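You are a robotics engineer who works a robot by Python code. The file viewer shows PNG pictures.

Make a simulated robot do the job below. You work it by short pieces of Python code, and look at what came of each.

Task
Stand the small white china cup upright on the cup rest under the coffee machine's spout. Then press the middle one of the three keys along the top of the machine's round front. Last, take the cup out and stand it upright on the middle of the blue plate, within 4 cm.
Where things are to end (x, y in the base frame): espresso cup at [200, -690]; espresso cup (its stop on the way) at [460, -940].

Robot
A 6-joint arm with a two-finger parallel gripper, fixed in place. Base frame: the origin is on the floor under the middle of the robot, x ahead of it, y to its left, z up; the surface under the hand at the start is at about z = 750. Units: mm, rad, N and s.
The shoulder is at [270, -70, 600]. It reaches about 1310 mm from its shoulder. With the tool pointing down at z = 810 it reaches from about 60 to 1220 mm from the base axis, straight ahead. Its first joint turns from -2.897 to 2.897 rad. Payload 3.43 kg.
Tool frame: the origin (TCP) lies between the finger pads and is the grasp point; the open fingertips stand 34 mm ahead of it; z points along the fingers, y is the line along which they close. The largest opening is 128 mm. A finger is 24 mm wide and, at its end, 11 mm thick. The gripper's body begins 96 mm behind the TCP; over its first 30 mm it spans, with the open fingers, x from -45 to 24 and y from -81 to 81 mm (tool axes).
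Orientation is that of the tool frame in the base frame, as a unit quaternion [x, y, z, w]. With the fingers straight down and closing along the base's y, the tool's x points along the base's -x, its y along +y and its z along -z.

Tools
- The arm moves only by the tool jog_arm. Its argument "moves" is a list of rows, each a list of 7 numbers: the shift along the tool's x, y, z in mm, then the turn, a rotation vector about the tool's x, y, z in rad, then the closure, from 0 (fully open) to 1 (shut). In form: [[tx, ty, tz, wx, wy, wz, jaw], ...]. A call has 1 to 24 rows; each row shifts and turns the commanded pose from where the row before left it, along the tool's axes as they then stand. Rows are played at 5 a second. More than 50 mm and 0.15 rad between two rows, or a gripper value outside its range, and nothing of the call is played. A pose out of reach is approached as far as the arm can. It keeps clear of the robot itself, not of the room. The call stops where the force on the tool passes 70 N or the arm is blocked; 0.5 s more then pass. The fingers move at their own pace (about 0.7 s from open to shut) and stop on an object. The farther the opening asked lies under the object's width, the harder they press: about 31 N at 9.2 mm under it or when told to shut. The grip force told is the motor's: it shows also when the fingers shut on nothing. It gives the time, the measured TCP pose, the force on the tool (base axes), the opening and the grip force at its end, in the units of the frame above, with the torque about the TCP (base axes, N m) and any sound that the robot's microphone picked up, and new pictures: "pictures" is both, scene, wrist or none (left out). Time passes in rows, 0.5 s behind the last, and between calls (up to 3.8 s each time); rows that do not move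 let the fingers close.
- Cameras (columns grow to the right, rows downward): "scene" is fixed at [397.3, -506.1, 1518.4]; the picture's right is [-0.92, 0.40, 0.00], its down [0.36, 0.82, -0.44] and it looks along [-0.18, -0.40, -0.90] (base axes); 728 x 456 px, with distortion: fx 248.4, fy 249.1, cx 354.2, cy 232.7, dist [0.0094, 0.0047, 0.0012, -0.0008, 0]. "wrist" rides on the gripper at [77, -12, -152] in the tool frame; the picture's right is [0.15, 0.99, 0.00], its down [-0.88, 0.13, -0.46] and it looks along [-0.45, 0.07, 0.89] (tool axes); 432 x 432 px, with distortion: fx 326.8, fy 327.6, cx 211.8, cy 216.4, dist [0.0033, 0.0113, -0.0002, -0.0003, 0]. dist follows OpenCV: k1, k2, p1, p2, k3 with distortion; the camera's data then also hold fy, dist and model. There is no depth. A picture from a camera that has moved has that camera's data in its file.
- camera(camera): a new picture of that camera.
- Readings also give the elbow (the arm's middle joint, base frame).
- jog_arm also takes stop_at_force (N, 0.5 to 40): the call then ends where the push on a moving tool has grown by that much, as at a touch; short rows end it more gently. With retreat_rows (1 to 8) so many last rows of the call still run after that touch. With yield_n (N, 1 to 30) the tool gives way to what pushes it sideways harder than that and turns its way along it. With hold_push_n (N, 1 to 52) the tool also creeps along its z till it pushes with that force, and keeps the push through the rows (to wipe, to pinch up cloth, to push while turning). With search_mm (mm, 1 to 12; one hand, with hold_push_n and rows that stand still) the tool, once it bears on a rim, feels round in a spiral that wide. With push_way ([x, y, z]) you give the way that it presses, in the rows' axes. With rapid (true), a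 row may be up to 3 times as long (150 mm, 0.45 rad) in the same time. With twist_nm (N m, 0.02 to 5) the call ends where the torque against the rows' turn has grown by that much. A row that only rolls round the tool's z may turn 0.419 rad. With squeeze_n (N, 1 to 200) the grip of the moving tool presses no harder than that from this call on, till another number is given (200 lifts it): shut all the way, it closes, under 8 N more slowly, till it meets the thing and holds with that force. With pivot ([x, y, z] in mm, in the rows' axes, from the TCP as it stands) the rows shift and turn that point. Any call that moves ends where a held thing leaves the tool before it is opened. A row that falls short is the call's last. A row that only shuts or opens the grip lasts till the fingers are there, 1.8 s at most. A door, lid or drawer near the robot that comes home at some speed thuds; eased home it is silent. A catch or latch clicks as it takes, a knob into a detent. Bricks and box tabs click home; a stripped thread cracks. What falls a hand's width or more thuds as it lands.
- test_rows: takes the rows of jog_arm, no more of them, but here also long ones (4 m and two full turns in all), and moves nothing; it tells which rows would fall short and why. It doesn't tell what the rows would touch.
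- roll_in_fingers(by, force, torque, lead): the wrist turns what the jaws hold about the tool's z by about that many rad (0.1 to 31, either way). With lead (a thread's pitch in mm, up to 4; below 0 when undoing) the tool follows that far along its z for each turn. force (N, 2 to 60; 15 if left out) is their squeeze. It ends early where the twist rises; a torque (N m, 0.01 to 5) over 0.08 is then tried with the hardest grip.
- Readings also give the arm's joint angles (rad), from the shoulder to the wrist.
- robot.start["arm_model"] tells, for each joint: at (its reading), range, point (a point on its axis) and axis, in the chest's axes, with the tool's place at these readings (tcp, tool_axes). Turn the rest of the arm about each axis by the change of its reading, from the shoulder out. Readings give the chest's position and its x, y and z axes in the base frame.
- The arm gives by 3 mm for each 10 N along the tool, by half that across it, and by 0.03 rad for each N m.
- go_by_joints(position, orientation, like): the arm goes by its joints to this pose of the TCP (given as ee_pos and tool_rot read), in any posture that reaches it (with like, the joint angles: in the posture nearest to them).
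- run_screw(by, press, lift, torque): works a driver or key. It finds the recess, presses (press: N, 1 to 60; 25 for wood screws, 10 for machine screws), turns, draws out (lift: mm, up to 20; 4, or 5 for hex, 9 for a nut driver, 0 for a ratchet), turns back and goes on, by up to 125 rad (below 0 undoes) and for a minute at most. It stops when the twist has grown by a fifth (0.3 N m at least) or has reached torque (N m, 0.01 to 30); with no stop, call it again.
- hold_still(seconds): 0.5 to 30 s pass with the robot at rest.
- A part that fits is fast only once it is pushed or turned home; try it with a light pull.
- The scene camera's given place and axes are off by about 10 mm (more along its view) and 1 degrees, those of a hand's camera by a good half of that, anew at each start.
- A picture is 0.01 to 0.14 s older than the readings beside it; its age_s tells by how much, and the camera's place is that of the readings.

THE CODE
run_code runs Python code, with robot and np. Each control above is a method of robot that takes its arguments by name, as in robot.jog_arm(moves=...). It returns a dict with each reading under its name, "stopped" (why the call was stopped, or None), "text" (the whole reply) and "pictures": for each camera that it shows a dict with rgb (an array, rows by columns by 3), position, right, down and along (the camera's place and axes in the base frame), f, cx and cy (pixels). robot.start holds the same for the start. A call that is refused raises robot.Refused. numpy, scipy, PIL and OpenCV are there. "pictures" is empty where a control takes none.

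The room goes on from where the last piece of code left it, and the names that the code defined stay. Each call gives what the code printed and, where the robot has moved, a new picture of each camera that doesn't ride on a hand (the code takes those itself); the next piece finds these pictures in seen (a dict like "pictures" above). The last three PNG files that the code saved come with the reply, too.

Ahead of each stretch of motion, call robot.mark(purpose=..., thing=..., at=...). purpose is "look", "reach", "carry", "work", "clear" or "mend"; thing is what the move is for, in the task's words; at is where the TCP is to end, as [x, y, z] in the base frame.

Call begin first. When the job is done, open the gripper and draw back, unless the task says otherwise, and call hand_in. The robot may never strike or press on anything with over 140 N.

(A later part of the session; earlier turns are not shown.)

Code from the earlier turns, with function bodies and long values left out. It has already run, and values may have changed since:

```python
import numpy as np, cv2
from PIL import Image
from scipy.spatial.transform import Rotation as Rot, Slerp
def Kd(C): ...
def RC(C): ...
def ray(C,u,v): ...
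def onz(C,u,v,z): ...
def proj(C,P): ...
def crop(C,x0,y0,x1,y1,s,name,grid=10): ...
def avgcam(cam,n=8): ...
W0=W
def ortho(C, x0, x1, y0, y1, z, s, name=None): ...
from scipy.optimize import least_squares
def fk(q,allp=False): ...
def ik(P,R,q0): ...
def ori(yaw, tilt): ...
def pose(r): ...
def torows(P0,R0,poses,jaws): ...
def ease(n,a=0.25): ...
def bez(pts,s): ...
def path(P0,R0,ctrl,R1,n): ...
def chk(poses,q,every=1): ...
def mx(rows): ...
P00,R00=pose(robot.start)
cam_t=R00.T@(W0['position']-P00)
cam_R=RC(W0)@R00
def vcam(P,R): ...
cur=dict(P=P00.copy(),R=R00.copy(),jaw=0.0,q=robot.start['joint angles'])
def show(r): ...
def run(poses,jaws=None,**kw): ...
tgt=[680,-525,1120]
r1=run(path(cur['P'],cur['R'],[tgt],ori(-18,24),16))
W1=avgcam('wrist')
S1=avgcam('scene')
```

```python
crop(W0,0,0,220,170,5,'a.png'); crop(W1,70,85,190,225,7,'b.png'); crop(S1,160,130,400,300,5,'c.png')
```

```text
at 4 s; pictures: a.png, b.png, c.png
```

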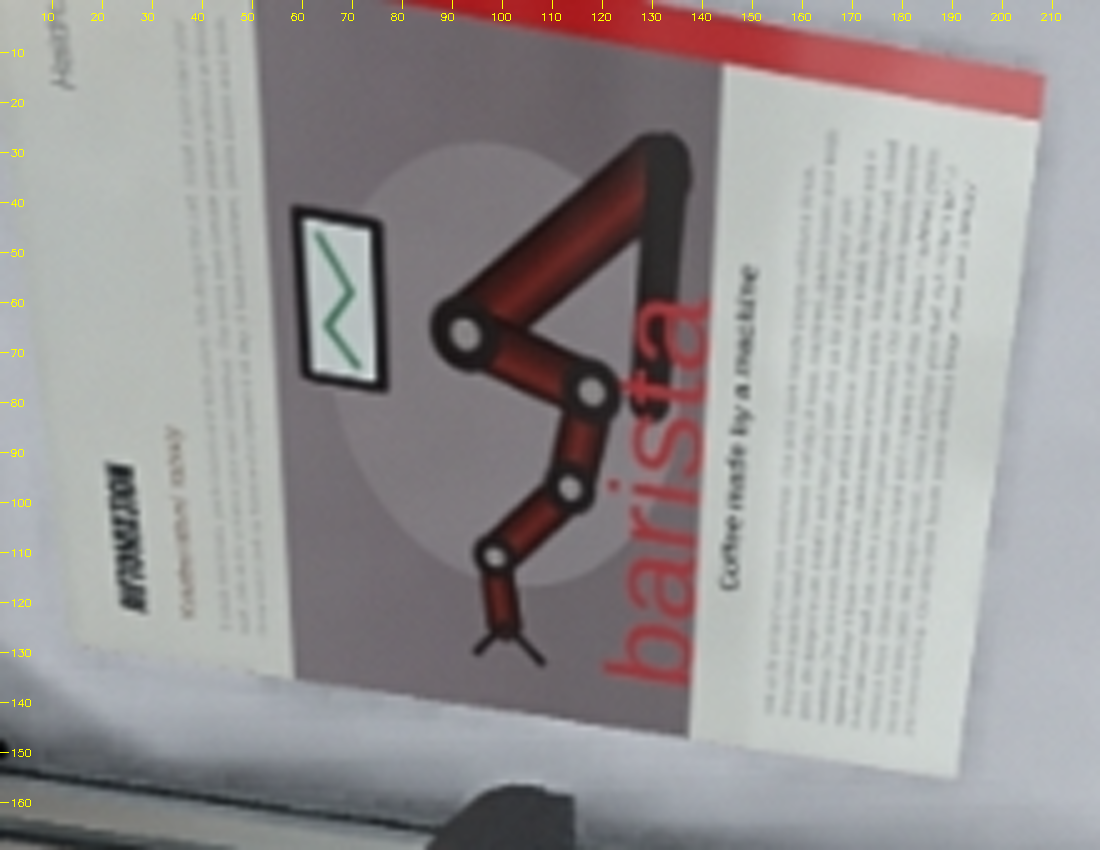

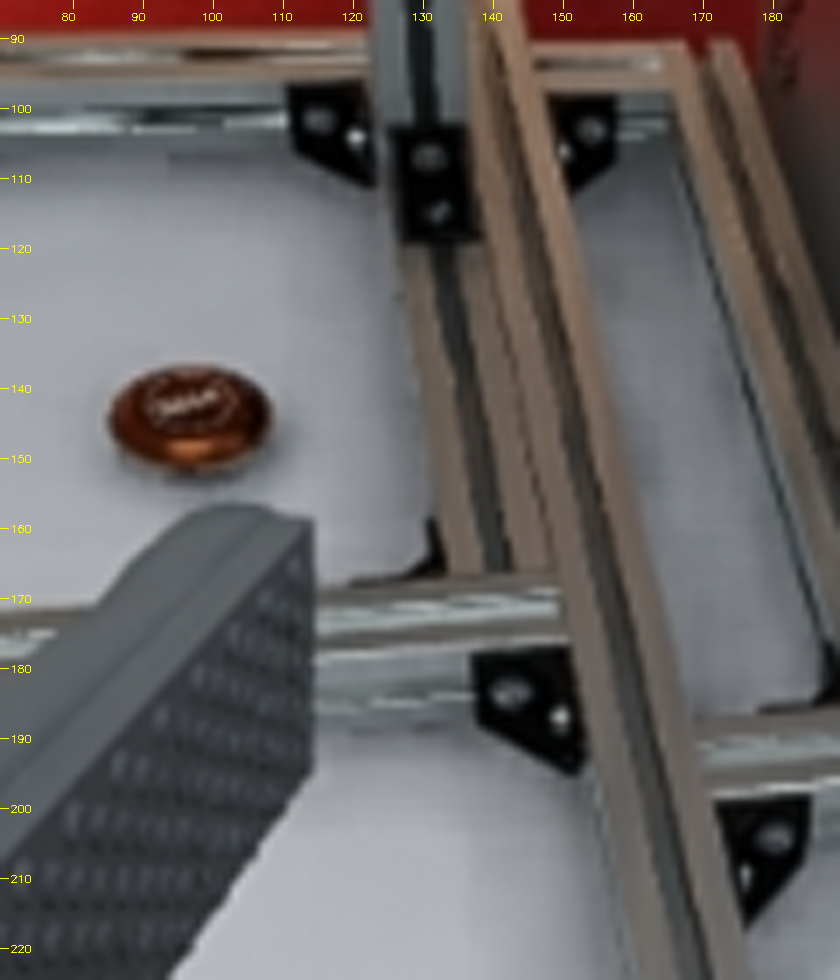

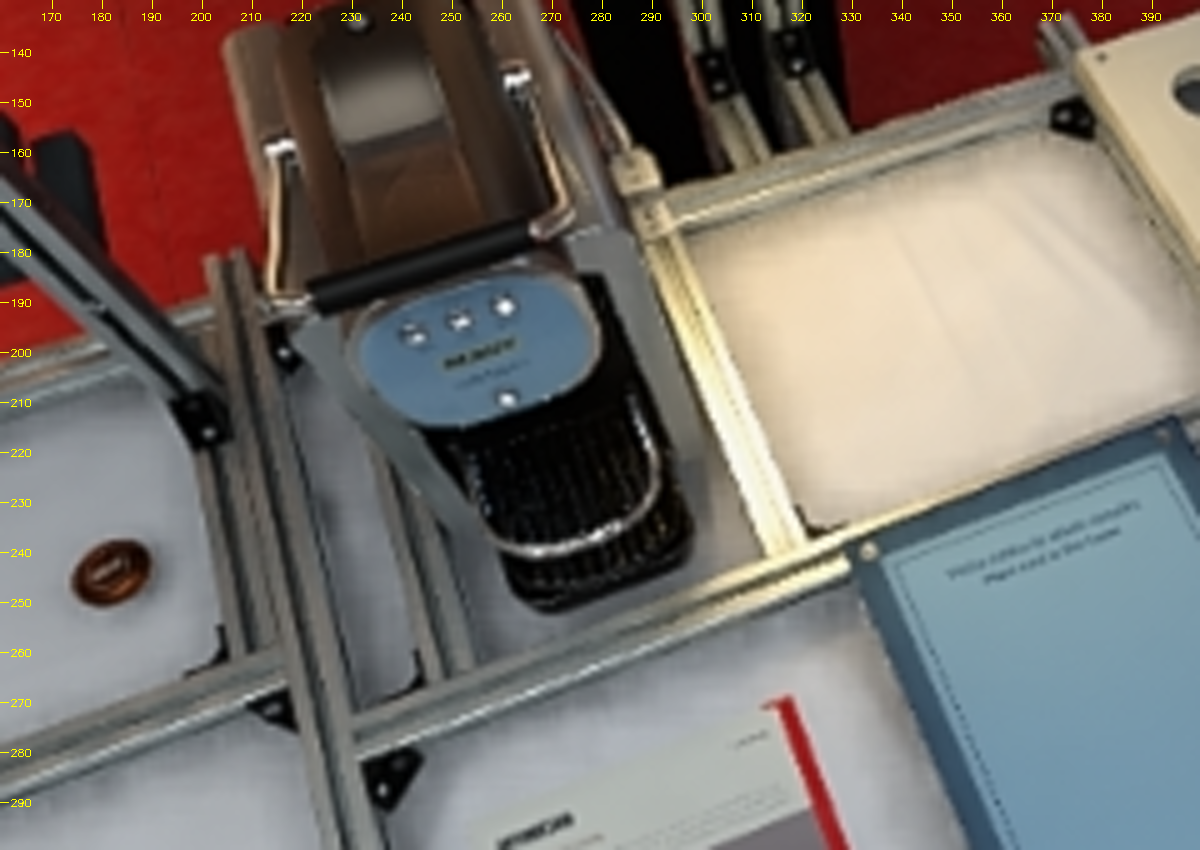

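```python
def cc(x0,y0,s): return lambda X,Y:(x0+X/s-.5,y0+Y/s-.5)
views={'S':(S1,None),'W0':(W0,pose(robot.start)),'W1':(W1,pose(r1))}
obs=[]
def add(v,c,d,sig=.5):
    for k,p in d.items(): obs.append((v,k,np.array(c(*p)),sig))
add('S',cc(250,200,5),dict(j1=(262,602),j2=(265,676),j3=(212,688),j4=(158,664),rt=(342,344),rb=(522,828),pbl=(146,1012),gtl=(45,590),gbl=(102,824),gtr=(361,458),sp=(481,549),plTL=(393,197),plTR=(724,64),sTL=(419,201),sTR=(714,86),iTR=(716,101)))
add('W1',cc(190,150,5),dict(j1=(427,635),j2=(440,739),j3=(355,738),j4=(264,688),rt=(521,325),gtl=(80,546),gtr=(566,472),sp=(766,634),plTL=(610,134),plTR=(1071,86),sTL=(664,140),sTR=(1064,105),iTR=(1058,128)))
add('W0',cc(0,0,5),dict(j1=(465,333),j2=(591,391),j3=(570,488),j4=(495,556),rb=(1046,76),pbl=(957,778),gtl=(295,679),gbl=(690,739)))
add('S',cc(190,110,7),dict(k1=(369,607),k2=(433,589),k3=(496,569),k4=(499,698),rdy=(462,636)))
add('W1',cc(170,0,6),dict(k1=(567,254),k2=(639,255),k3=(712,256),k4=(571,497),rdy=(607,367)))
add('S',cc(160,130,5),dict(cap=(110,571),b1=(209,432),b2=(400,765),b3=(383,790),b4=(272,709)),.8)
add('W1',cc(70,85,7),dict(cap=(189,402),b1=(438,211),b2=(775,836),b3=(745,875),b4=(510,692)),.8)
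toolobs=[('W1',(12,-64,34),cc(70,85,7)(314,519)),('W1',(-12,-64,34),cc(70,85,7)(314,772)),('W1',(12,64,34),cc(190,150,5)(680,197)),('W1',(-12,64,34),cc(190,150,5)(627,357))]
P1,R1=pose(r1)
fixobs=[('S',P1+R1@np.array([12,-64,34]),cc(40,395,7)(275,204)),('S',P1+R1@np.array([-12,-64,34]),cc(40,395,7)(363,240))]
table={'j1','j2','j3','j4','rt','rb','pbl','gtl','gbl','gtr','sp'}
def corr(C,e):
    C=dict(C); A=RC(C); C['position']=np.array(C['position'])+A.T@e[:3]; A=Rot.from_rotvec(e[3:]).as_matrix()@A
    C['right'],C['down'],C['along']=A; return C
def tri(L):
    A=np.zeros((3,3));b=np.zeros(3)
    for C,uv in L:
        d=ray(C,*uv); M=np.eye(3)-np.outer(d,d); A+=M; b+=M@C['position']
    return np.linalg.solve(A,b)
def BA(verbose=True):
    global eS,eW,PT,zt
    names=sorted({o[1] for o in obs}); X0=np.array([tri([(views[v][0],uv) for v,k,uv,s in obs if k==n]) for n in names])
    def f(x):
        Cs={v:corr(views[v][0],x[:6] if v=='S' else x[6:12]) for v in views}; X=x[13:].reshape(-1,3); res=[]
        for v,k,uv,s in obs: res+=list((proj(Cs[v],X[names.index(k)])[0]-uv)/s)
        for v,p,uv in toolobs: P,R=views[v][1]; res+=list((proj(Cs[v],P+R@np.array(p))[0]-uv)/1.5)
        for v,p,uv in fixobs: res+=list((proj(Cs[v],p)[0]-uv)/1.2)
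        res+=[(X[names.index(k)][2]-x[12])/.5 for k in table]
        res+=list(x[:3]/10)+list(x[3:6]/.017)+list(x[6:9]/5)+list(x[9:12]/.01)+[(x[12]-750)/5]
        return np.array(res)
    s=least_squares(f,np.r_[np.zeros(12),750,X0.ravel()],x_scale='jac'); x=s.x
    eS,eW,zt=x[:6],x[6:12],x[12]; PT=dict(zip(names,x[13:].reshape(-1,3)))
    sd=np.sqrt(np.diag(np.linalg.inv(s.jac.T@s.jac)))
    print('eS',eS.round(4),'eW',eW.round(4),'zt',zt.round(1),'rms',np.sqrt(np.mean(s.fun**2)).round(2)); print('sd',sd[:13].round(4))
    n=2*len(obs); print('tool res',s.fun[n:n+2*len(toolobs)+2*len(fixobs)].round(1))
    print('big',[(o[0],o[1],s.fun[2*i:2*i+2].round(1)) for i,o in enumerate(obs) if np.abs(s.fun[2*i:2*i+2]).max()>2])
    if verbose:
        for i,k in enumerate(names): print(k,PT[k].round(1),sd[13+3*i:16+3*i].round(1))
BA()
```

```text
eS [ 7.673  -1.5784  2.2447 -0.0081 -0.0113  0.0076] eW [-5.6646  0.836   0.9131 -0.0063  0.0013 -0.0004] zt 750.3 rms 0.28
sd [3.9576 3.4536 2.0839 0.0054 0.0046 0.0051 0.9615 0.983  1.1488 0.0036 0.0035 0.0045 3.2026]
tool res [ 0.1 -0.2 -0.2  0.7  0.1 -0.9 -0.3  0.7 -0.3 -0.   0.4  0.1]
big []
b1 [  680.  -1096.3   785.1] [2.8 8.1 5.6]
b2 [ 618.  -828.1  767. ] [1.6 4.7 5.2]
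b3 [ 629.4 -815.2  768.2] [1.6 4.5 5.2]
b4 [ 682.7 -894.7  764.5] [2.  5.5 5.4]
cap [  764.4 -1034.1   761.4] [3.  7.5 5.9]
gbl [ 595.3 -578.5  750.3] [1.2 2.1 3.2]
gtl [ 594.5 -709.7  750.3] [0.8 2.9 3.2]
gtr [ 398.2 -708.3  750.3] [1.7 3.3 3.2]
iTR [  91.5 -833.   778.6] [4.7 5.5 5.3]
j1 [ 480.1 -652.   750.3] [1.1 2.6 3.2]
j2 [ 490.8 -613.6  750.3] [1.1 2.4 3.2]
j3 [ 520.2 -619.7  750.4] [1.  2.3 3.2]
j4 [ 545.  -643.6  750.2] [0.9 2.4 3.2]
k1 [ 486.7 -909.  1038.2] [2.1 3.7 1.9]
k2 [ 466.2 -908.5 1038.4] [2.2 3.7 1.9]
k3 [ 445.2 -908.2 1038.6] [2.3 3.8 2. ]
k4 [ 466.4 -908.4  971.3] [2.  4.  2.3]
pbl [ 595.7 -487.1  750.3] [1.5 1.7 3.2]
plTL [ 321.2 -852.6  782. ] [2.7 4.7 4.4]
plTR [  75.5 -852.4  785.9] [4.9 5.7 5.4]
rb [ 387.8 -485.6  750.3] [1.6 2.1 3.2]
rdy [ 466.1 -909.7 1008.6] [2.1 3.8 2.1]
rt [ 385.1 -781.   750.2] [1.8 3.9 3.2]
sTL [ 307.4 -837.   792.8] [2.8 4.6 4.3]
sTR [  90.9 -838.9  788.1] [4.7 5.5 5.2]
sp [ 351.7 -628.6  750.3] [1.9 3.1 3.2]
at 4 s; pictures: none, as the robot has not moved
```

```python
Sc=corr(S1,eS); W1c=corr(W1,eW); W0c=corr(W0,eW)
def onpl(C,uv,ax,val):
    r=ray(C,*uv); o=np.array(C['position']); return o+r*(val-o[ax])/r[ax]
cw=cc(170,0,6); cs=cc(190,110,7)
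print('face bottom',onpl(W1c,cw(560,556),1,-910),'top',onpl(W1c,cw(660,152),1,-910),'L',onpl(W1c,cw(405,380),1,-910),'R',onpl(W1c,cw(795,340),1,-910))
print('lever', tri([(Sc,cs(228,562)),(W1c,cw(522,75))]), tri([(Sc,cs(535,465)),(W1c,cw(878,88))]))
ringS=[cs(*p) for p in [(462,850),(480,890),(510,908),(545,911),(590,904),(635,890),(675,868),(700,840),(708,800),(697,760),(680,710)]]
ringW=[cw(*p) for p in [(275,775),(295,820),(320,862),(360,890),(410,903),(460,908),(510,906),(555,897),(590,875)]]
import matplotlib; matplotlib.use('Agg')
```

```text
face bottom [ 464.00832238 -910.          951.96855707] top [ 467.61065583 -910.         1062.66560214] L [ 523.78254135 -910.         1004.48631494] R [ 410.98968397 -910.         1016.15697124]
lever [ 512.54080863 -904.80137573 1081.17257949] [ 418.18440264 -903.35393528 1082.71417587]
Traceback (most recent call last):
  File "code10", line 10, in <module>
    import matplotlib; matplotlib.use('Agg')
    ^^^^^^^^^^^^^^^^^
ModuleNotFoundError: No module named 'matplotlib'
at 4 s; pictures: none, as the robot has not moved
```

```python
def d2poly(p,Q):
    best=1e9
    for a,b in zip(Q[:-1],Q[1:]):
        t=np.clip((p-a)@(b-a)/((b-a)@(b-a)),0,1); best=min(best,np.linalg.norm(p-a-t*(b-a)))
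    return best
for z in range(820,870,5):
    A=np.array([onz(Sc,*p,z)[:2] for p in ringS]); B=np.array([onz(W1c,*p,z)[:2] for p in ringW])
    print(z,np.mean([d2poly(b,A) for b in B[2:]]).round(1))
def bright(C,g=.5):
    C=dict(C); C['rgb']=(255*(C['rgb']/255.)**g).astype(np.uint8); return C
zz=842
Image.fromarray(np.hstack([ortho(bright(Sc),370,570,-1060,-850,zz,3.5),ortho(bright(W1c),370,570,-1060,-850,zz,3.5)])).save('a.png')
Image.fromarray(np.hstack([ortho(Sc,600,900,-700,-450,780,2.3),ortho(W0c,600,900,-700,-450,780,2.3)])).save('b.png')
Image.fromarray(np.hstack([ortho(Sc,900,1100,-790,-570,750,3.5),ortho(Sc,900,1100,-790,-570,805,3.5)])).save('c.png')
```

```text
820 8.2
825 5.5
830 2.9
835 0.2
840 2.9
845 5.9
850 9.0
855 12.3
860 15.8
865 19.4
at 4 s; pictures: a.png, b.png, c.png
```

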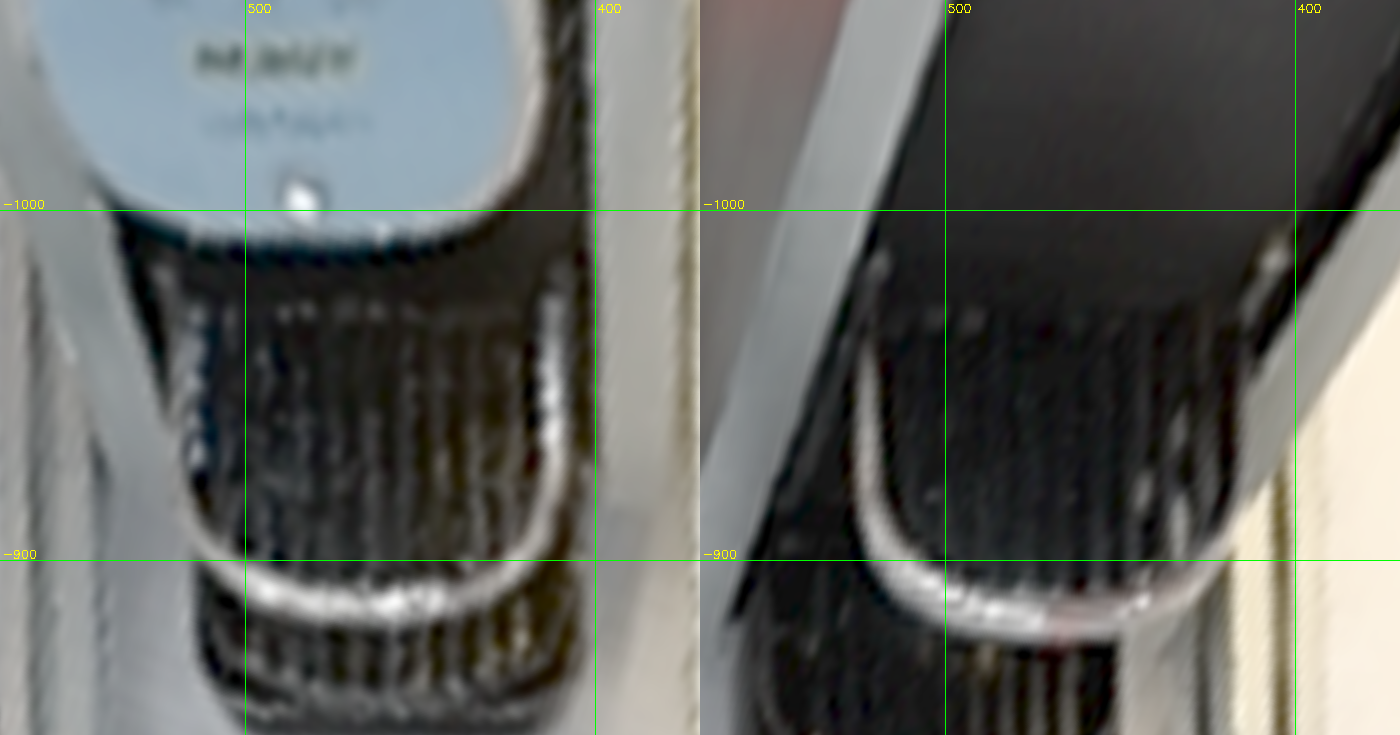

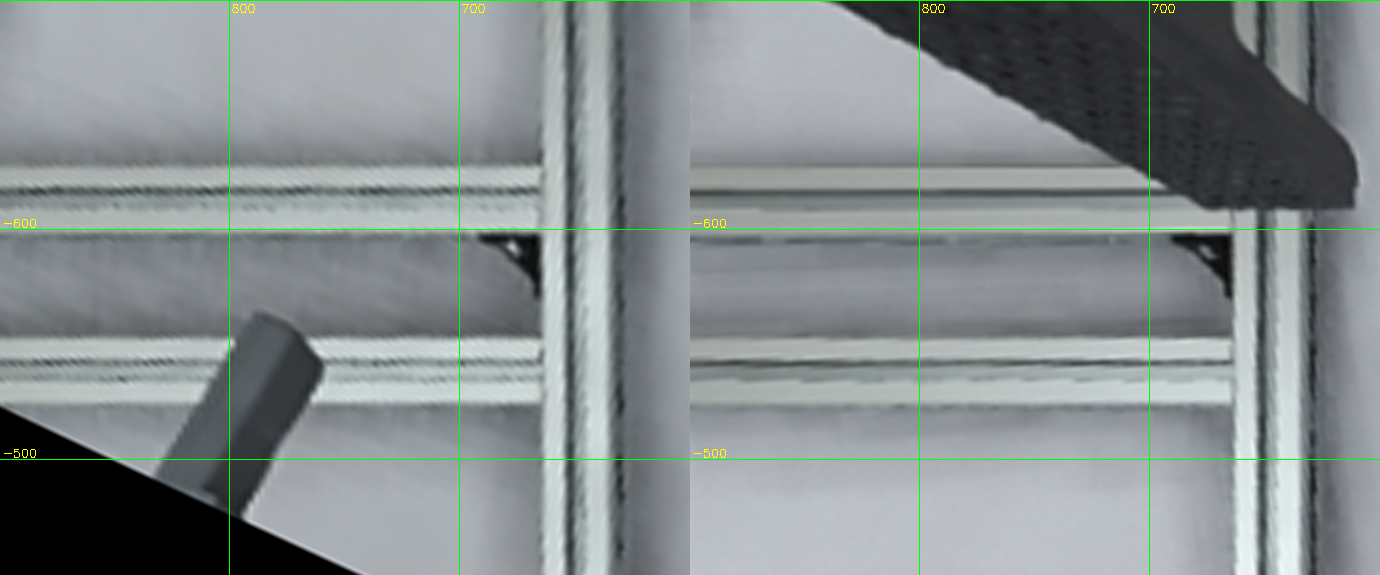

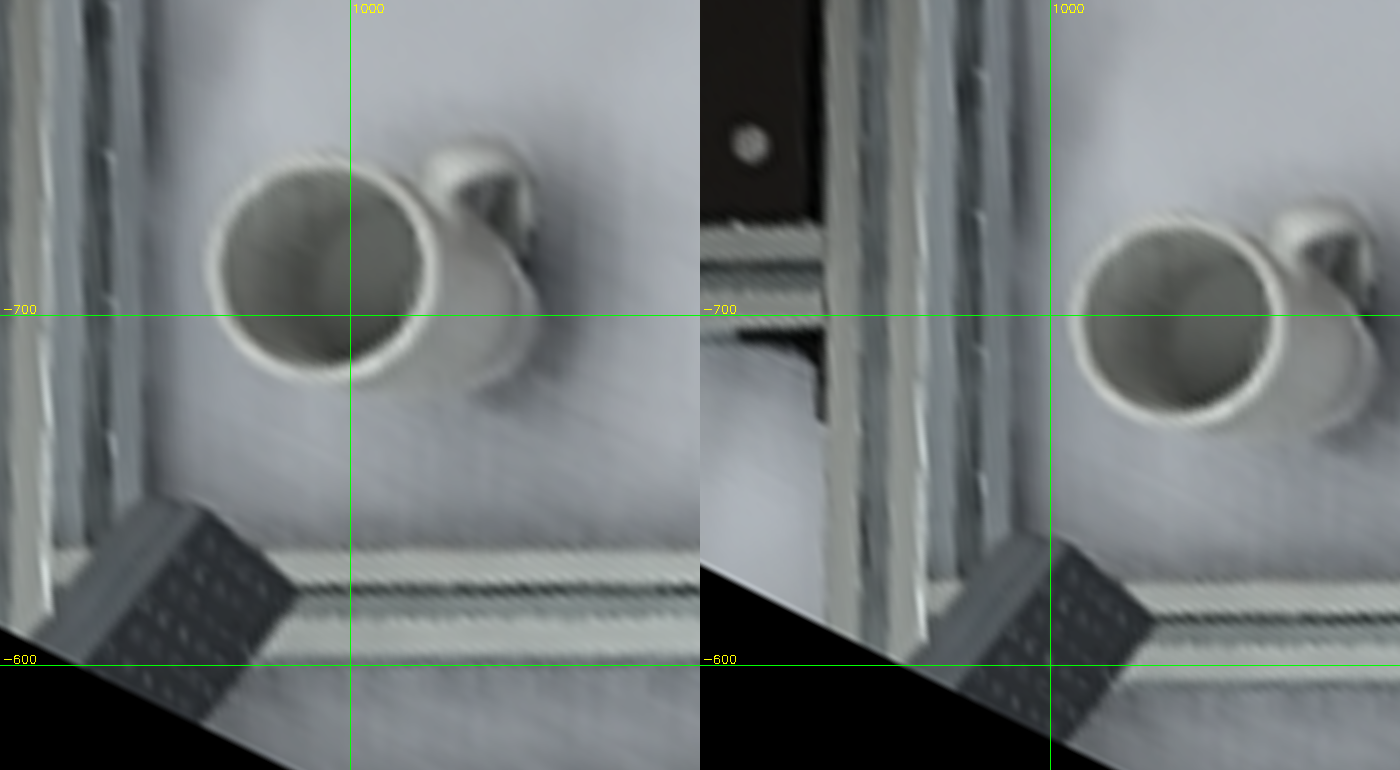

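```python
Rg=ori(-15,35)
pre=np.array([970,-702,785.])-Rg[:,2]*85+[0,0,15]
print(pre)
ps=path(cur['P'],cur['R'],[[930,-570,1000],pre],Rg,14)
print(mx(torows(cur['P'],cur['R'],ps,[0]*14))); chk(ps,cur['q'],4)
robot.mark(purpose='reach',thing='small white china cup',at=pre.tolist())
r2=run(ps,list(np.linspace(0,0.25,15)[1:]))
W2=avgcam('wrist'); S2=avgcam('scene')
crop(W2,0,0,432,432,2,'a.png',50); crop(W2,140,90,310,260,6,'b.png'); crop(S2,0,330,180,456,6,'c.png')
```

```text
[ 988.02103274 -634.7445902   848.75399709]
(np.float64(48.4), np.float64(0.019))
0 [ 687. -526. 1117.] [ 0.45  0.02  0.    1.55 -1.14  1.45 -1.63] 0.0 elbow [ 319.  -95. 1171.] wrist [ 757. -308. 1219.]
4 [ 817. -555. 1042.] [ 0.42  0.24  0.    1.39 -1.1   1.44 -1.57] 0.0 elbow [ 435. -144. 1145.] wrist [ 882. -342. 1158.]
8 [ 933. -596.  940.] [ 0.42  0.47  0.    1.22 -1.03  1.39 -1.53] 0.0 elbow [ 545. -193. 1089.] wrist [ 992. -391. 1071.]
12 [ 986. -633.  853.] [ 0.44  0.61 -0.    1.15 -0.99  1.32 -1.52] 0.0 elbow [ 599. -226. 1044.] wrist [1040. -434.  996.]
13 [ 988. -635.  849.] [ 0.44  0.61  0.    1.15 -0.98  1.31 -1.51] 0.0 elbow [ 601. -228. 1042.] wrist [1041. -436.  993.]
time_s: 8.2
ee_pos: [984.5, -634.0, 857.6]
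tool_rot: [-0.55, 0.719, -0.287, -0.315]
force: [-11.3, -4.6, 19.8]
moment: [2.49, -2.54, 0.78]
width: 94.8
grip_force: 0.1
joint angles: [0.461, 0.571, 0.0, 1.169, -0.899, 1.246, -1.531]
elbow: [581.9, -224.5, 1055.0]
joints allow a turn about the tool's z of: [4.538, -1.396]
chest position: [270.3, -1.4, 598.5]
chest axes: [[1.0, -0.0001, -0.0008], [0.0001, 1.0, 0.0015], [0.0008, -0.0015, 1.0]]
miss [-3.5  0.7  8.8] [ 0.0631 -0.0842  0.0308]
at 8 s; pictures: scene, a.png, b.png, c.png
```

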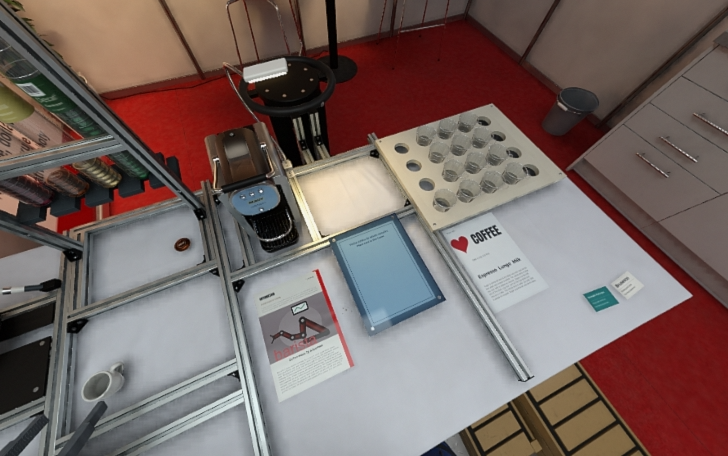

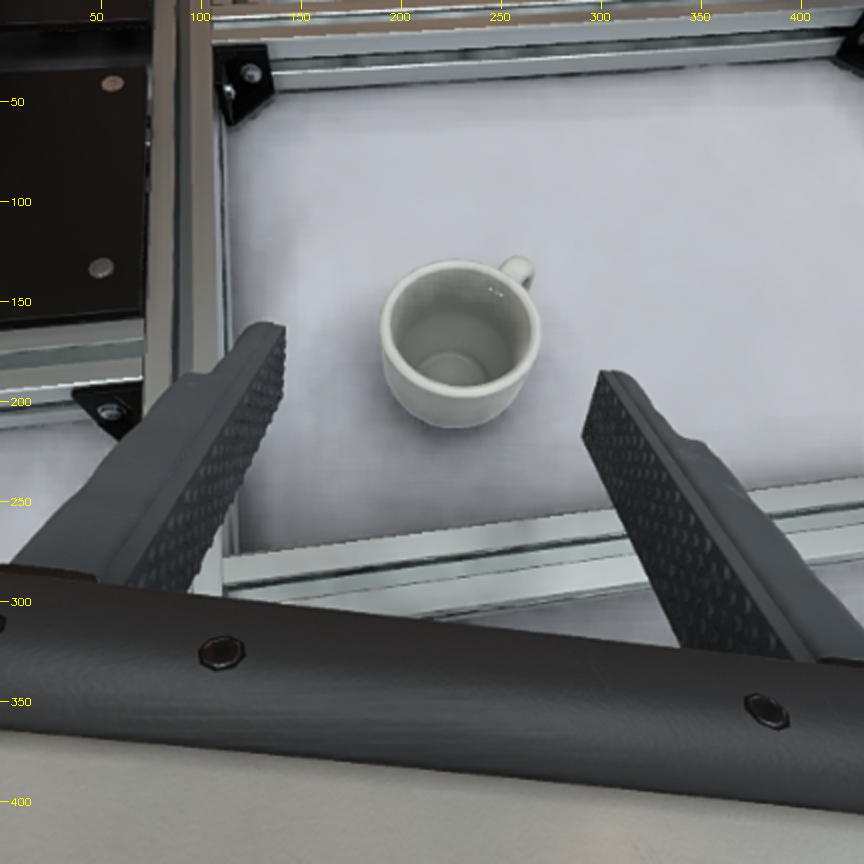

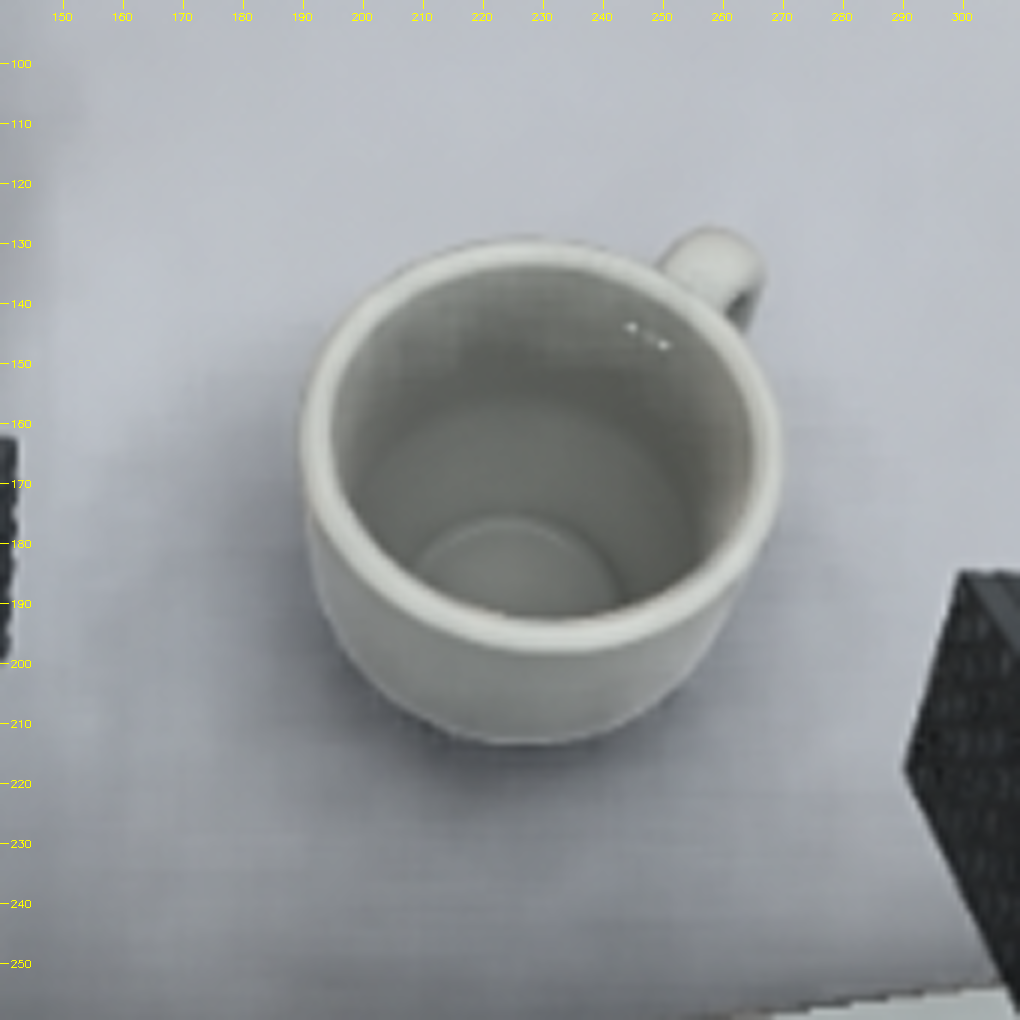

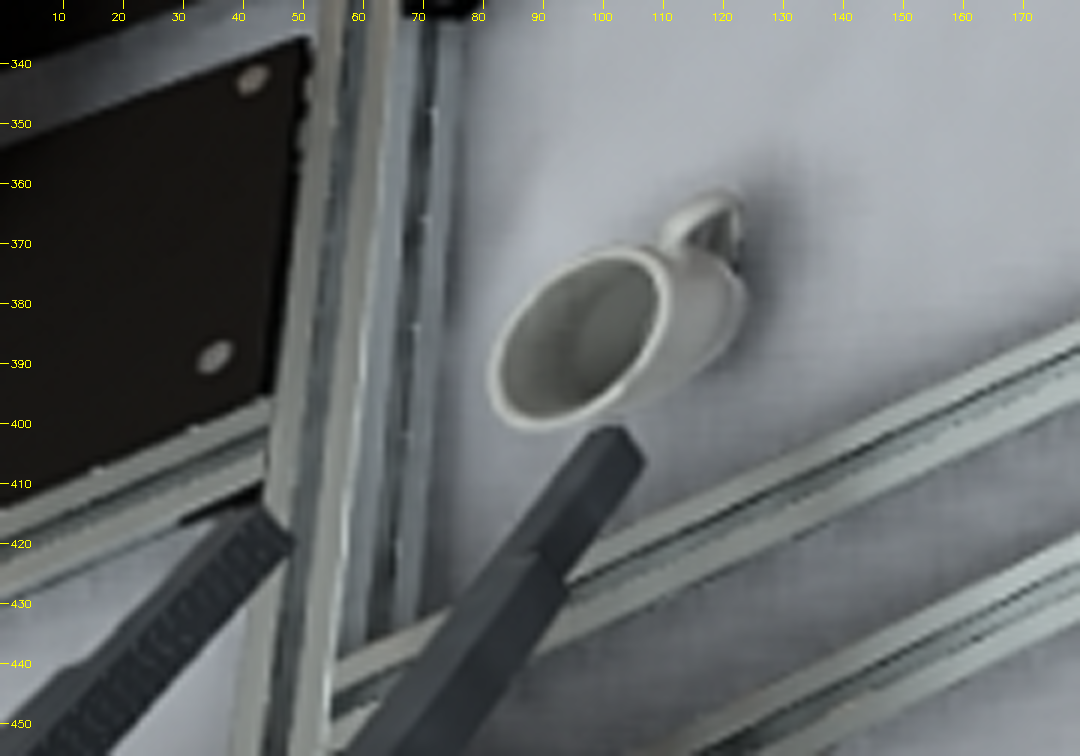

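```python
P2,R2=pose(r2); F=np.array(r2['force']); M=np.array(r2['moment'])*1000
r0=np.cross(F,M)/(F@F)
for t in (-60,-45,-30,-15,0): p=r0+t*F/np.linalg.norm(F); print((P2+p).round(),(R2.T@p).round())
print('F tool',R2.T@F)
views['W2']=(W2,pose(r2))
add('W2',cc(0,0,2),dict(s1=(112,83),s2=(101,267)),.7); add('S',cc(0,330,6),dict(s1=(252,79),s2=(215,356)))
fixobs+=[('S',P2+R2@np.array([-12,-47.4,34]),cc(0,330,6)(295,541))]
BA(False); print(PT['s1'],PT['s2'],PT['k2'])
Sc=corr(S1,eS); W2c=corr(W2,eW)
c2=cc(140,90,6); c1=cc(65,345,12)
rimW=[c2(*p) for p in [(301,440),(330,345),(400,277),(530,238),(650,265),(745,340),(783,445),(757,543),(680,617),(560,652),(430,628),(340,550)]]
rimS=[c1(*p) for p in [(195,580),(235,450),(330,355),(455,314),(530,340),(561,420),(525,540),(430,640),(300,685),(225,660)]]
def f(x): return [np.linalg.norm(onz(C,*p,x[2])[:2]-x[:2])-x[3] for C,L in ((W2c,rimW),(Sc,rimS)) for p in L]
s=least_squares(f,[970,-702,800,30]); cup=s.x; print('cup',cup.round(1),s.fun.round(1))
for z in (780,785,790,795):
    h=onz(W2c,*c2(742,238),z)[:2]-cup[:2]; print(z,h.round(1),np.linalg.norm(h).round(1),np.degrees(np.arctan2(h[0],-h[1])).round(1))
Image.fromarray(np.hstack([ortho(W2c,900,1150,-790,-540,790,3),ortho(Sc,900,1150,-790,-540,790,3)])).save('a.png')
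ortho(corr(W0,eW),600,1200,-750,-200,780,1.3,'b.png')
```

```text
[1100. -515.  881.] [ -78.  -86. -121.]
[1093. -518.  894.] [ -65.  -81. -126.]
[1085. -521.  906.] [ -52.  -75. -131.]
[1078. -524.  919.] [ -39.  -69. -136.]
[1071. -527.  932.] [ -26.  -64. -141.]
F tool [20.23766576  8.59631689 -7.57827292]
eS [ 6.3891 -1.667   2.4796 -0.008  -0.0123  0.0092] eW [-5.7028  0.8918  0.9337 -0.0067  0.001   0.0006] zt 751.1 rms 0.28
sd [1.9395 2.6212 1.972  0.0048 0.0027 0.0037 0.956  0.9677 1.1259 0.0035 0.0035 0.0038 2.715 ]
tool res [ 0.1 -0.3 -0.2  0.6  0.1 -0.9 -0.3  0.8 -0.3 -0.1  0.4  0.1  0.   0.2]
big []
[1105.36844619 -865.00790018  783.6507844 ] [1104.82742204 -755.53151168  784.47925039] [ 466.8358346  -907.84364781 1038.93356618]
cup [ 964.  -698.3  804.2   30.7] [-0.2 -0.5 -0.5  0.3  0.1  0.  -0.5 -1.1 -1.3 -0.8 -0.1 -0.4 -0.1  1.1  0.7 -0.5 -0.4  0.4  1.7  1.7  0.4  0.1]
780 [-39.8 -46.4] 61.2 -40.6
785 [-38.  -42.6] 57.1 -41.8
790 [-36.3 -38.8] 53.1 -43.1
795 [-34.5 -35. ] 49.1 -44.6
at 8 s; pictures: a.png, b.png
```

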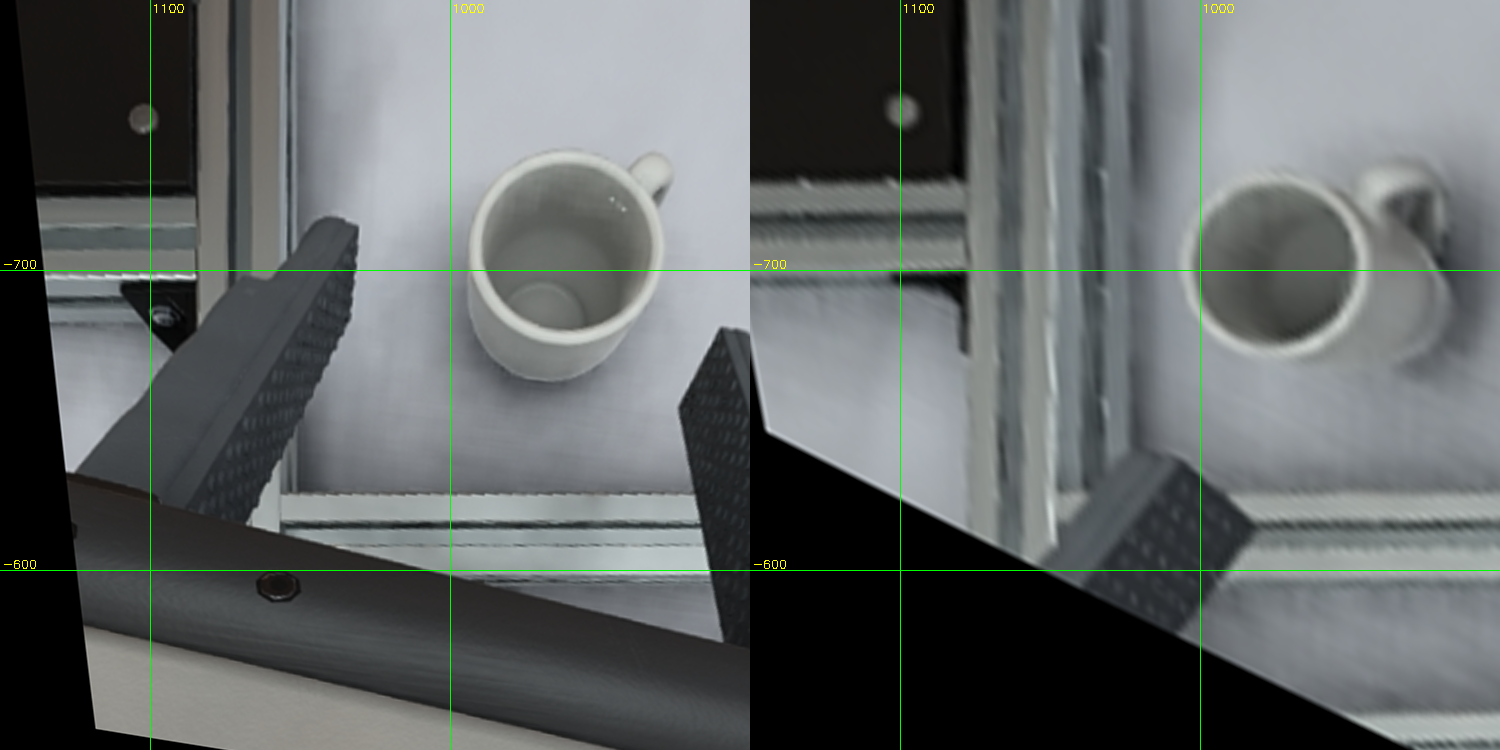

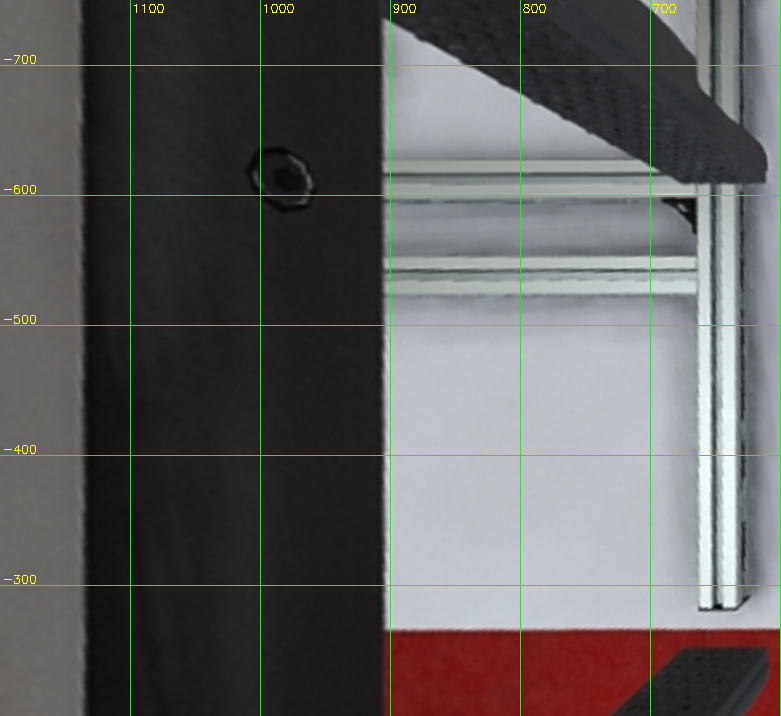

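```python
vis=np.array([(8,8),(424,8),(424,240),(345,180),(320,185),(308,222),(365,315),(60,283),(122,200),(122,150),(92,148),(8,205)],np.float32)
O=[[1082,-522,911],[1070,-535,780],[1110,-500,911],[1060,-500,911]]
res=[]
for yaw in range(-10,61,10):
  for tilt in (25,35,45,55):
    R=ori(yaw,tilt); ang=Rot.from_matrix(R@ori(0,35).T).magnitude()
    for x in range(840,1041,20):
      for y in range(-640,-399,20):
        for z in range(900,1101,25):
            P=np.array([x,y,z],float)
            tips=[P+R@np.array([-12,s*75,34]) for s in (-1,1)]
            if any(t[0]>1020 and t[2]<990 for t in tips) or any(t[0]>1075 for t in tips): continue
            C=vcam(P,R); Q=(np.array(O)-C['position'])@RC(C).T
            if (Q[:,2]<50).any(): continue
            uv=Q[:,:2]/Q[:,2:]*327+[212,216]
            if all(cv2.pointPolygonTest(vis,(float(a),float(b)),False)>0 for a,b in uv):
                res.append((np.linalg.norm(P-P2)+200*ang,yaw,tilt,x,y,z,uv.round().tolist()))
res.sort(); 
seen_=set()
for r in res:
    if r[1:3] not in seen_: seen_.add(r[1:3]); print(r)
```

```text
(np.float64(234.97661585783382), 0, 35, 1000, -500, 1050, [[106.0, 254.0], [135.0, 282.0], [68.0, 273.0], [125.0, 280.0]])
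(np.float64(273.31749435815306), 20, 35, 940, -440, 900, [[70.0, 19.0], [121.0, 144.0], [10.0, 20.0], [78.0, 50.0]])
(np.float64(278.61342953020295), 30, 35, 940, -480, 925, [[77.0, 71.0], [124.0, 176.0], [22.0, 68.0], [76.0, 104.0]])
(np.float64(278.99994124623635), 30, 25, 940, -500, 950, [[67.0, 136.0], [110.0, 231.0], [16.0, 133.0], [64.0, 164.0]])
(np.float64(279.94927099371625), 20, 25, 940, -460, 950, [[74.0, 123.0], [113.0, 217.0], [24.0, 125.0], [79.0, 148.0]])
(np.float64(280.87205009545085), 0, 45, 1000, -520, 1075, [[112.0, 254.0], [140.0, 264.0], [78.0, 273.0], [130.0, 279.0]])
(np.float64(282.45256056766607), 10, 35, 940, -400, 925, [[68.0, 34.0], [115.0, 142.0], [16.0, 41.0], [83.0, 60.0]])
(np.float64(283.460456949499), 40, 25, 940, -520, 925, [[67.0, 106.0], [112.0, 218.0], [16.0, 98.0], [55.0, 134.0]])
(np.float64(284.15117878922683), 30, 45, 940, -480, 925, [[70.0, 46.0], [127.0, 145.0], [11.0, 43.0], [71.0, 86.0]])
(np.float64(284.3106118297228), -10, 45, 1000, -500, 1050, [[105.0, 243.0], [135.0, 255.0], [72.0, 268.0], [129.0, 265.0]])
(np.float64(287.0509310526535), 40, 35, 940, -500, 900, [[79.0, 39.0], [129.0, 164.0], [22.0, 28.0], [69.0, 72.0]])
(np.float64(288.1144532610135), 20, 45, 940, -440, 925, [[71.0, 23.0], [126.0, 127.0], [14.0, 27.0], [82.0, 60.0]])
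(np.float64(297.0927923145516), 40, 45, 940, -520, 950, [[68.0, 89.0], [123.0, 170.0], [16.0, 79.0], [61.0, 127.0]])
(np.float64(297.44487844180406), 10, 45, 940, -420, 975, [[69.0, 74.0], [117.0, 147.0], [23.0, 85.0], [84.0, 104.0]])
(np.float64(298.17512879241235), 60, 35, 960, -560, 900, [[70.0, 61.0], [124.0, 188.0], [22.0, 38.0], [40.0, 94.0]])
(np.float64(300.79665888404804), 60, 25, 960, -560, 900, [[77.0, 81.0], [120.0, 214.0], [32.0, 63.0], [47.0, 106.0]])
(np.float64(301.7005586033914), 50, 25, 940, -540, 925, [[72.0, 103.0], [115.0, 217.0], [27.0, 90.0], [53.0, 129.0]])
(np.float64(301.77548543856545), -10, 35, 1000, -480, 1075, [[105.0, 257.0], [131.0, 282.0], [73.0, 281.0], [128.0, 278.0]])
(np.float64(302.14806206607625), -10, 55, 1000, -520, 1050, [[110.0, 238.0], [141.0, 235.0], [79.0, 264.0], [135.0, 261.0]])
(np.float64(304.04744176031886), 50, 35, 940, -520, 900, [[88.0, 38.0], [134.0, 166.0], [35.0, 22.0], [69.0, 70.0]])
(np.float64(305.3737477985741), 50, 55, 960, -540, 925, [[69.0, 61.0], [134.0, 145.0], [10.0, 40.0], [54.0, 110.0]])
(np.float64(307.17156997326754), 0, 55, 1000, -540, 1075, [[114.0, 246.0], [144.0, 242.0], [81.0, 264.0], [132.0, 270.0]])
(np.float64(309.0387694946955), 30, 55, 940, -500, 975, [[68.0, 88.0], [124.0, 146.0], [17.0, 86.0], [71.0, 128.0]])
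(np.float64(311.9228586536151), 40, 55, 940, -500, 925, [[73.0, 20.0], [136.0, 117.0], [12.0, 8.0], [68.0, 69.0]])
(np.float64(313.0457958656346), 20, 55, 940, -460, 975, [[71.0, 67.0], [126.0, 129.0], [21.0, 73.0], [83.0, 105.0]])
(np.float64(315.10962110720845), 60, 45, 960, -560, 925, [[75.0, 73.0], [130.0, 172.0], [27.0, 48.0], [49.0, 112.0]])
(np.float64(316.8877759362995), 50, 45, 940, -540, 950, [[73.0, 84.0], [125.0, 170.0], [25.0, 68.0], [58.0, 121.0]])
(np.float64(319.4672920624886), 10, 55, 980, -460, 1025, [[111.0, 133.0], [146.0, 166.0], [71.0, 146.0], [127.0, 163.0]])
(np.float64(322.7851767815407), 60, 55, 960, -560, 925, [[68.0, 53.0], [132.0, 143.0], [14.0, 23.0], [44.0, 99.0]])
(np.float64(326.69248257436305), 0, 25, 1000, -440, 1075, [[119.0, 240.0], [138.0, 285.0], [85.0, 254.0], [135.0, 260.0]])
(np.float64(359.8400506632589), 10, 25, 980, -440, 1100, [[120.0, 239.0], [139.0, 283.0], [88.0, 248.0], [131.0, 261.0]])
(np.float64(373.0530253785644), -10, 25, 1000, -420, 1100, [[107.0, 247.0], [127.0, 287.0], [78.0, 265.0], [126.0, 264.0]])
at 8 s; pictures: none, as the robot has not moved
```

```python
tgt=[940,-450,1010]; Rl=ori(15,38)
print(proj(vcam(tgt,Rl),O).round())
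ps=path(cur['P'],cur['R'],[[940,-605,960],tgt],Rl,11); print(mx(torows(cur['P'],cur['R'],ps,[0]*11))); chk(ps,cur['q'],3)
robot.mark(purpose='mend',thing='free the hand and see what it touched beside the cup',at=tgt)
r3=run(ps)
W3=avgcam('wrist'); crop(W3,0,0,432,432,2,'a.png',50); crop(W3,0,0,220,240,4,'b.png')
```

```text
[[ 80. 140.]
 [119. 200.]
 [ 38. 147.]
 [ 90. 167.]]
(np.float64(33.8), np.float64(0.064))
0 [ 986. -633.  854.] [ 0.44  0.6   0.    1.16 -0.98  1.31 -1.52] 0.0 elbow [ 597. -226. 1046.] wrist [1037. -434.  998.]
3 [ 962. -603.  913.] [ 0.43  0.46  0.    1.26 -0.96  1.21 -1.65] 0.0 elbow [ 539. -195. 1091.] wrist [ 982. -401. 1061.]
6 [ 945. -536.  972.] [ 0.38  0.31  0.    1.36 -0.9   1.13 -1.79] 0.0 elbow [ 473. -153. 1131.] wrist [ 926. -337. 1123.]
9 [ 940. -457. 1008.] [ 0.3   0.21 -0.    1.43 -0.85  1.1  -1.88] 0.0 elbow [ 424. -119. 1151.] wrist [ 891. -265. 1162.]
10 [ 940. -450. 1010.] [ 0.3   0.2   0.    1.44 -0.85  1.1  -1.88] 0.0 elbow [ 421. -116. 1152.] wrist [ 889. -259. 1165.]
time_s: 10.9
ee_pos: [937.1, -448.3, 1010.3]
tool_rot: [0.712, -0.547, 0.348, 0.27]
force: [0.0, 0.8, -0.4]
moment: [0.02, 0.0, -0.02]
width: 94.8
grip_force: 0.2
joint angles: [0.291, 0.192, 0.0, 1.442, -0.857, 1.103, -1.878]
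elbow: [417.8, -116.3, 1151.9]
joints allow a turn about the tool's z of: [4.887, -1.047]
chest position: [270.7, -1.2, 598.2]
chest axes: [[1.0, 0.0, -0.0017], [0.0, 1.0, 0.0012], [0.0017, -0.0012, 1.0]]
miss [-2.9  1.7  0.3] [-0.0054  0.0025 -0.003 ]
at 11 s; pictures: scene, a.png, b.png
```

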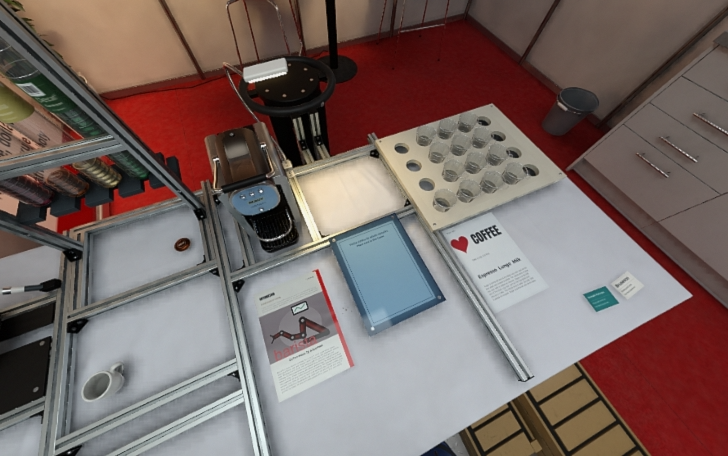

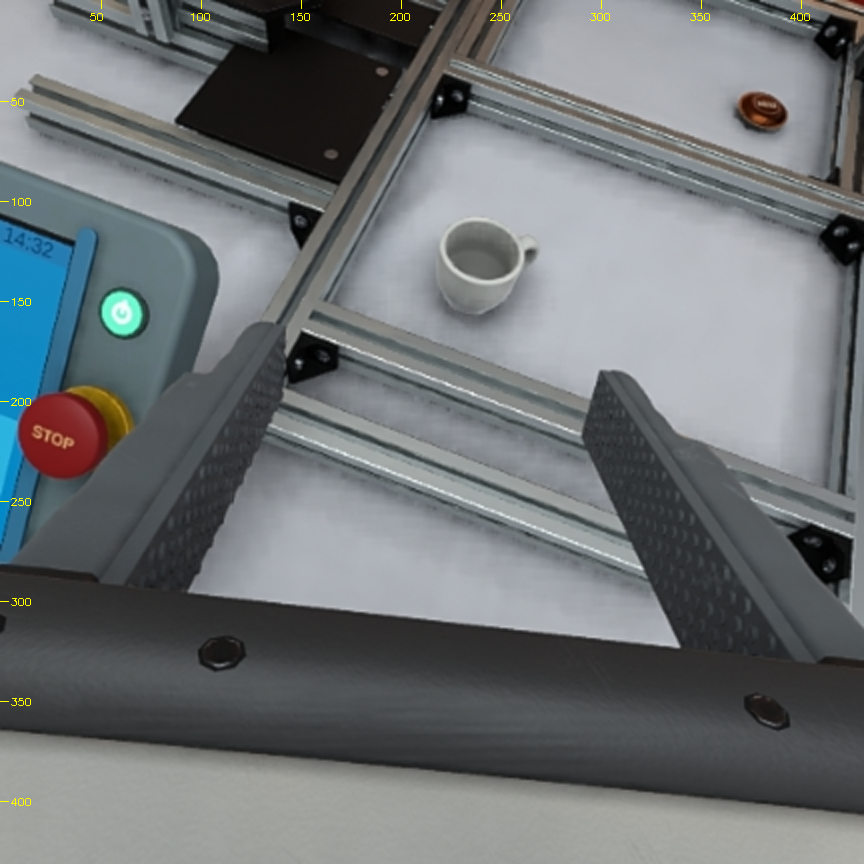

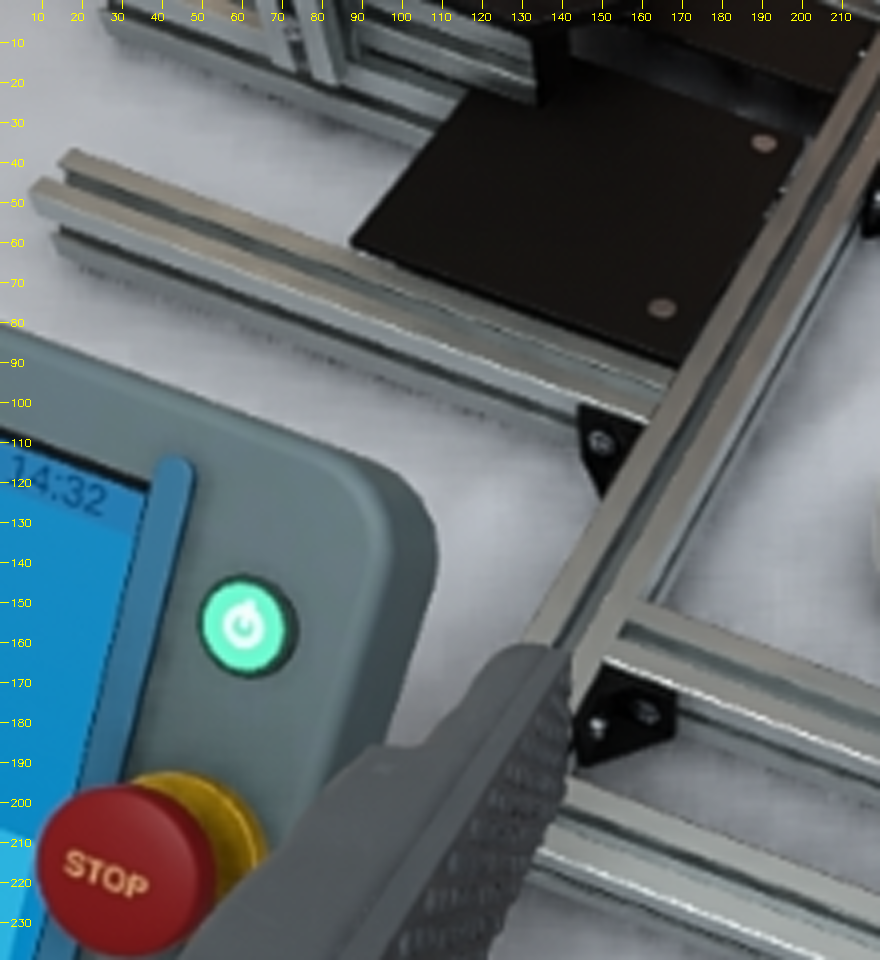

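```python
views['W3']=(W3,pose(r3))
add('W3',cc(0,0,4),dict(s1=(764,143),s2=(662,308))); add('W3',cc(0,0,2),dict(cap=(766,104)),1.)
BA(False); print(PT['k2'])
Sc=corr(S1,eS); W2c=corr(W2,eW); W3c=corr(W3,eW); c3=cc(0,0,4)
for z in (890,910,930): print(z,[onz(W3c,*c3(*p),z).round() for p in [(392,545),(330,452),(438,555)]])
crop(W3,205,95,285,170,12,'a.png')
```

```text
eS [ 6.8452 -0.7099  2.131  -0.0073 -0.0137  0.0059] eW [-6.0456  0.5714  0.5165 -0.0048 -0.0003 -0.0031] zt 750.1 rms 0.3
sd [1.8685 2.4856 1.6751 0.0036 0.0022 0.0022 0.6926 0.6689 0.9794 0.0019 0.002  0.0022 2.2165]
tool res [ 0.2 -0.  -0.1  0.8 -0.1 -1.1 -0.4  0.4 -0.3 -0.1  0.4 -0.  -0.1  0.6]
big []
[ 465.61110874 -906.87304978 1038.4596931 ]
890 [array([1085., -544.,  890.]), array([1113., -563.,  890.]), array([1074., -546.,  890.])]
910 [array([1074., -531.,  910.]), array([1100., -549.,  910.]), array([1063., -533.,  910.])]
930 [array([1063., -519.,  930.]), array([1087., -535.,  930.]), array([1053., -520.,  930.])]
at 11 s; pictures: a.png
```

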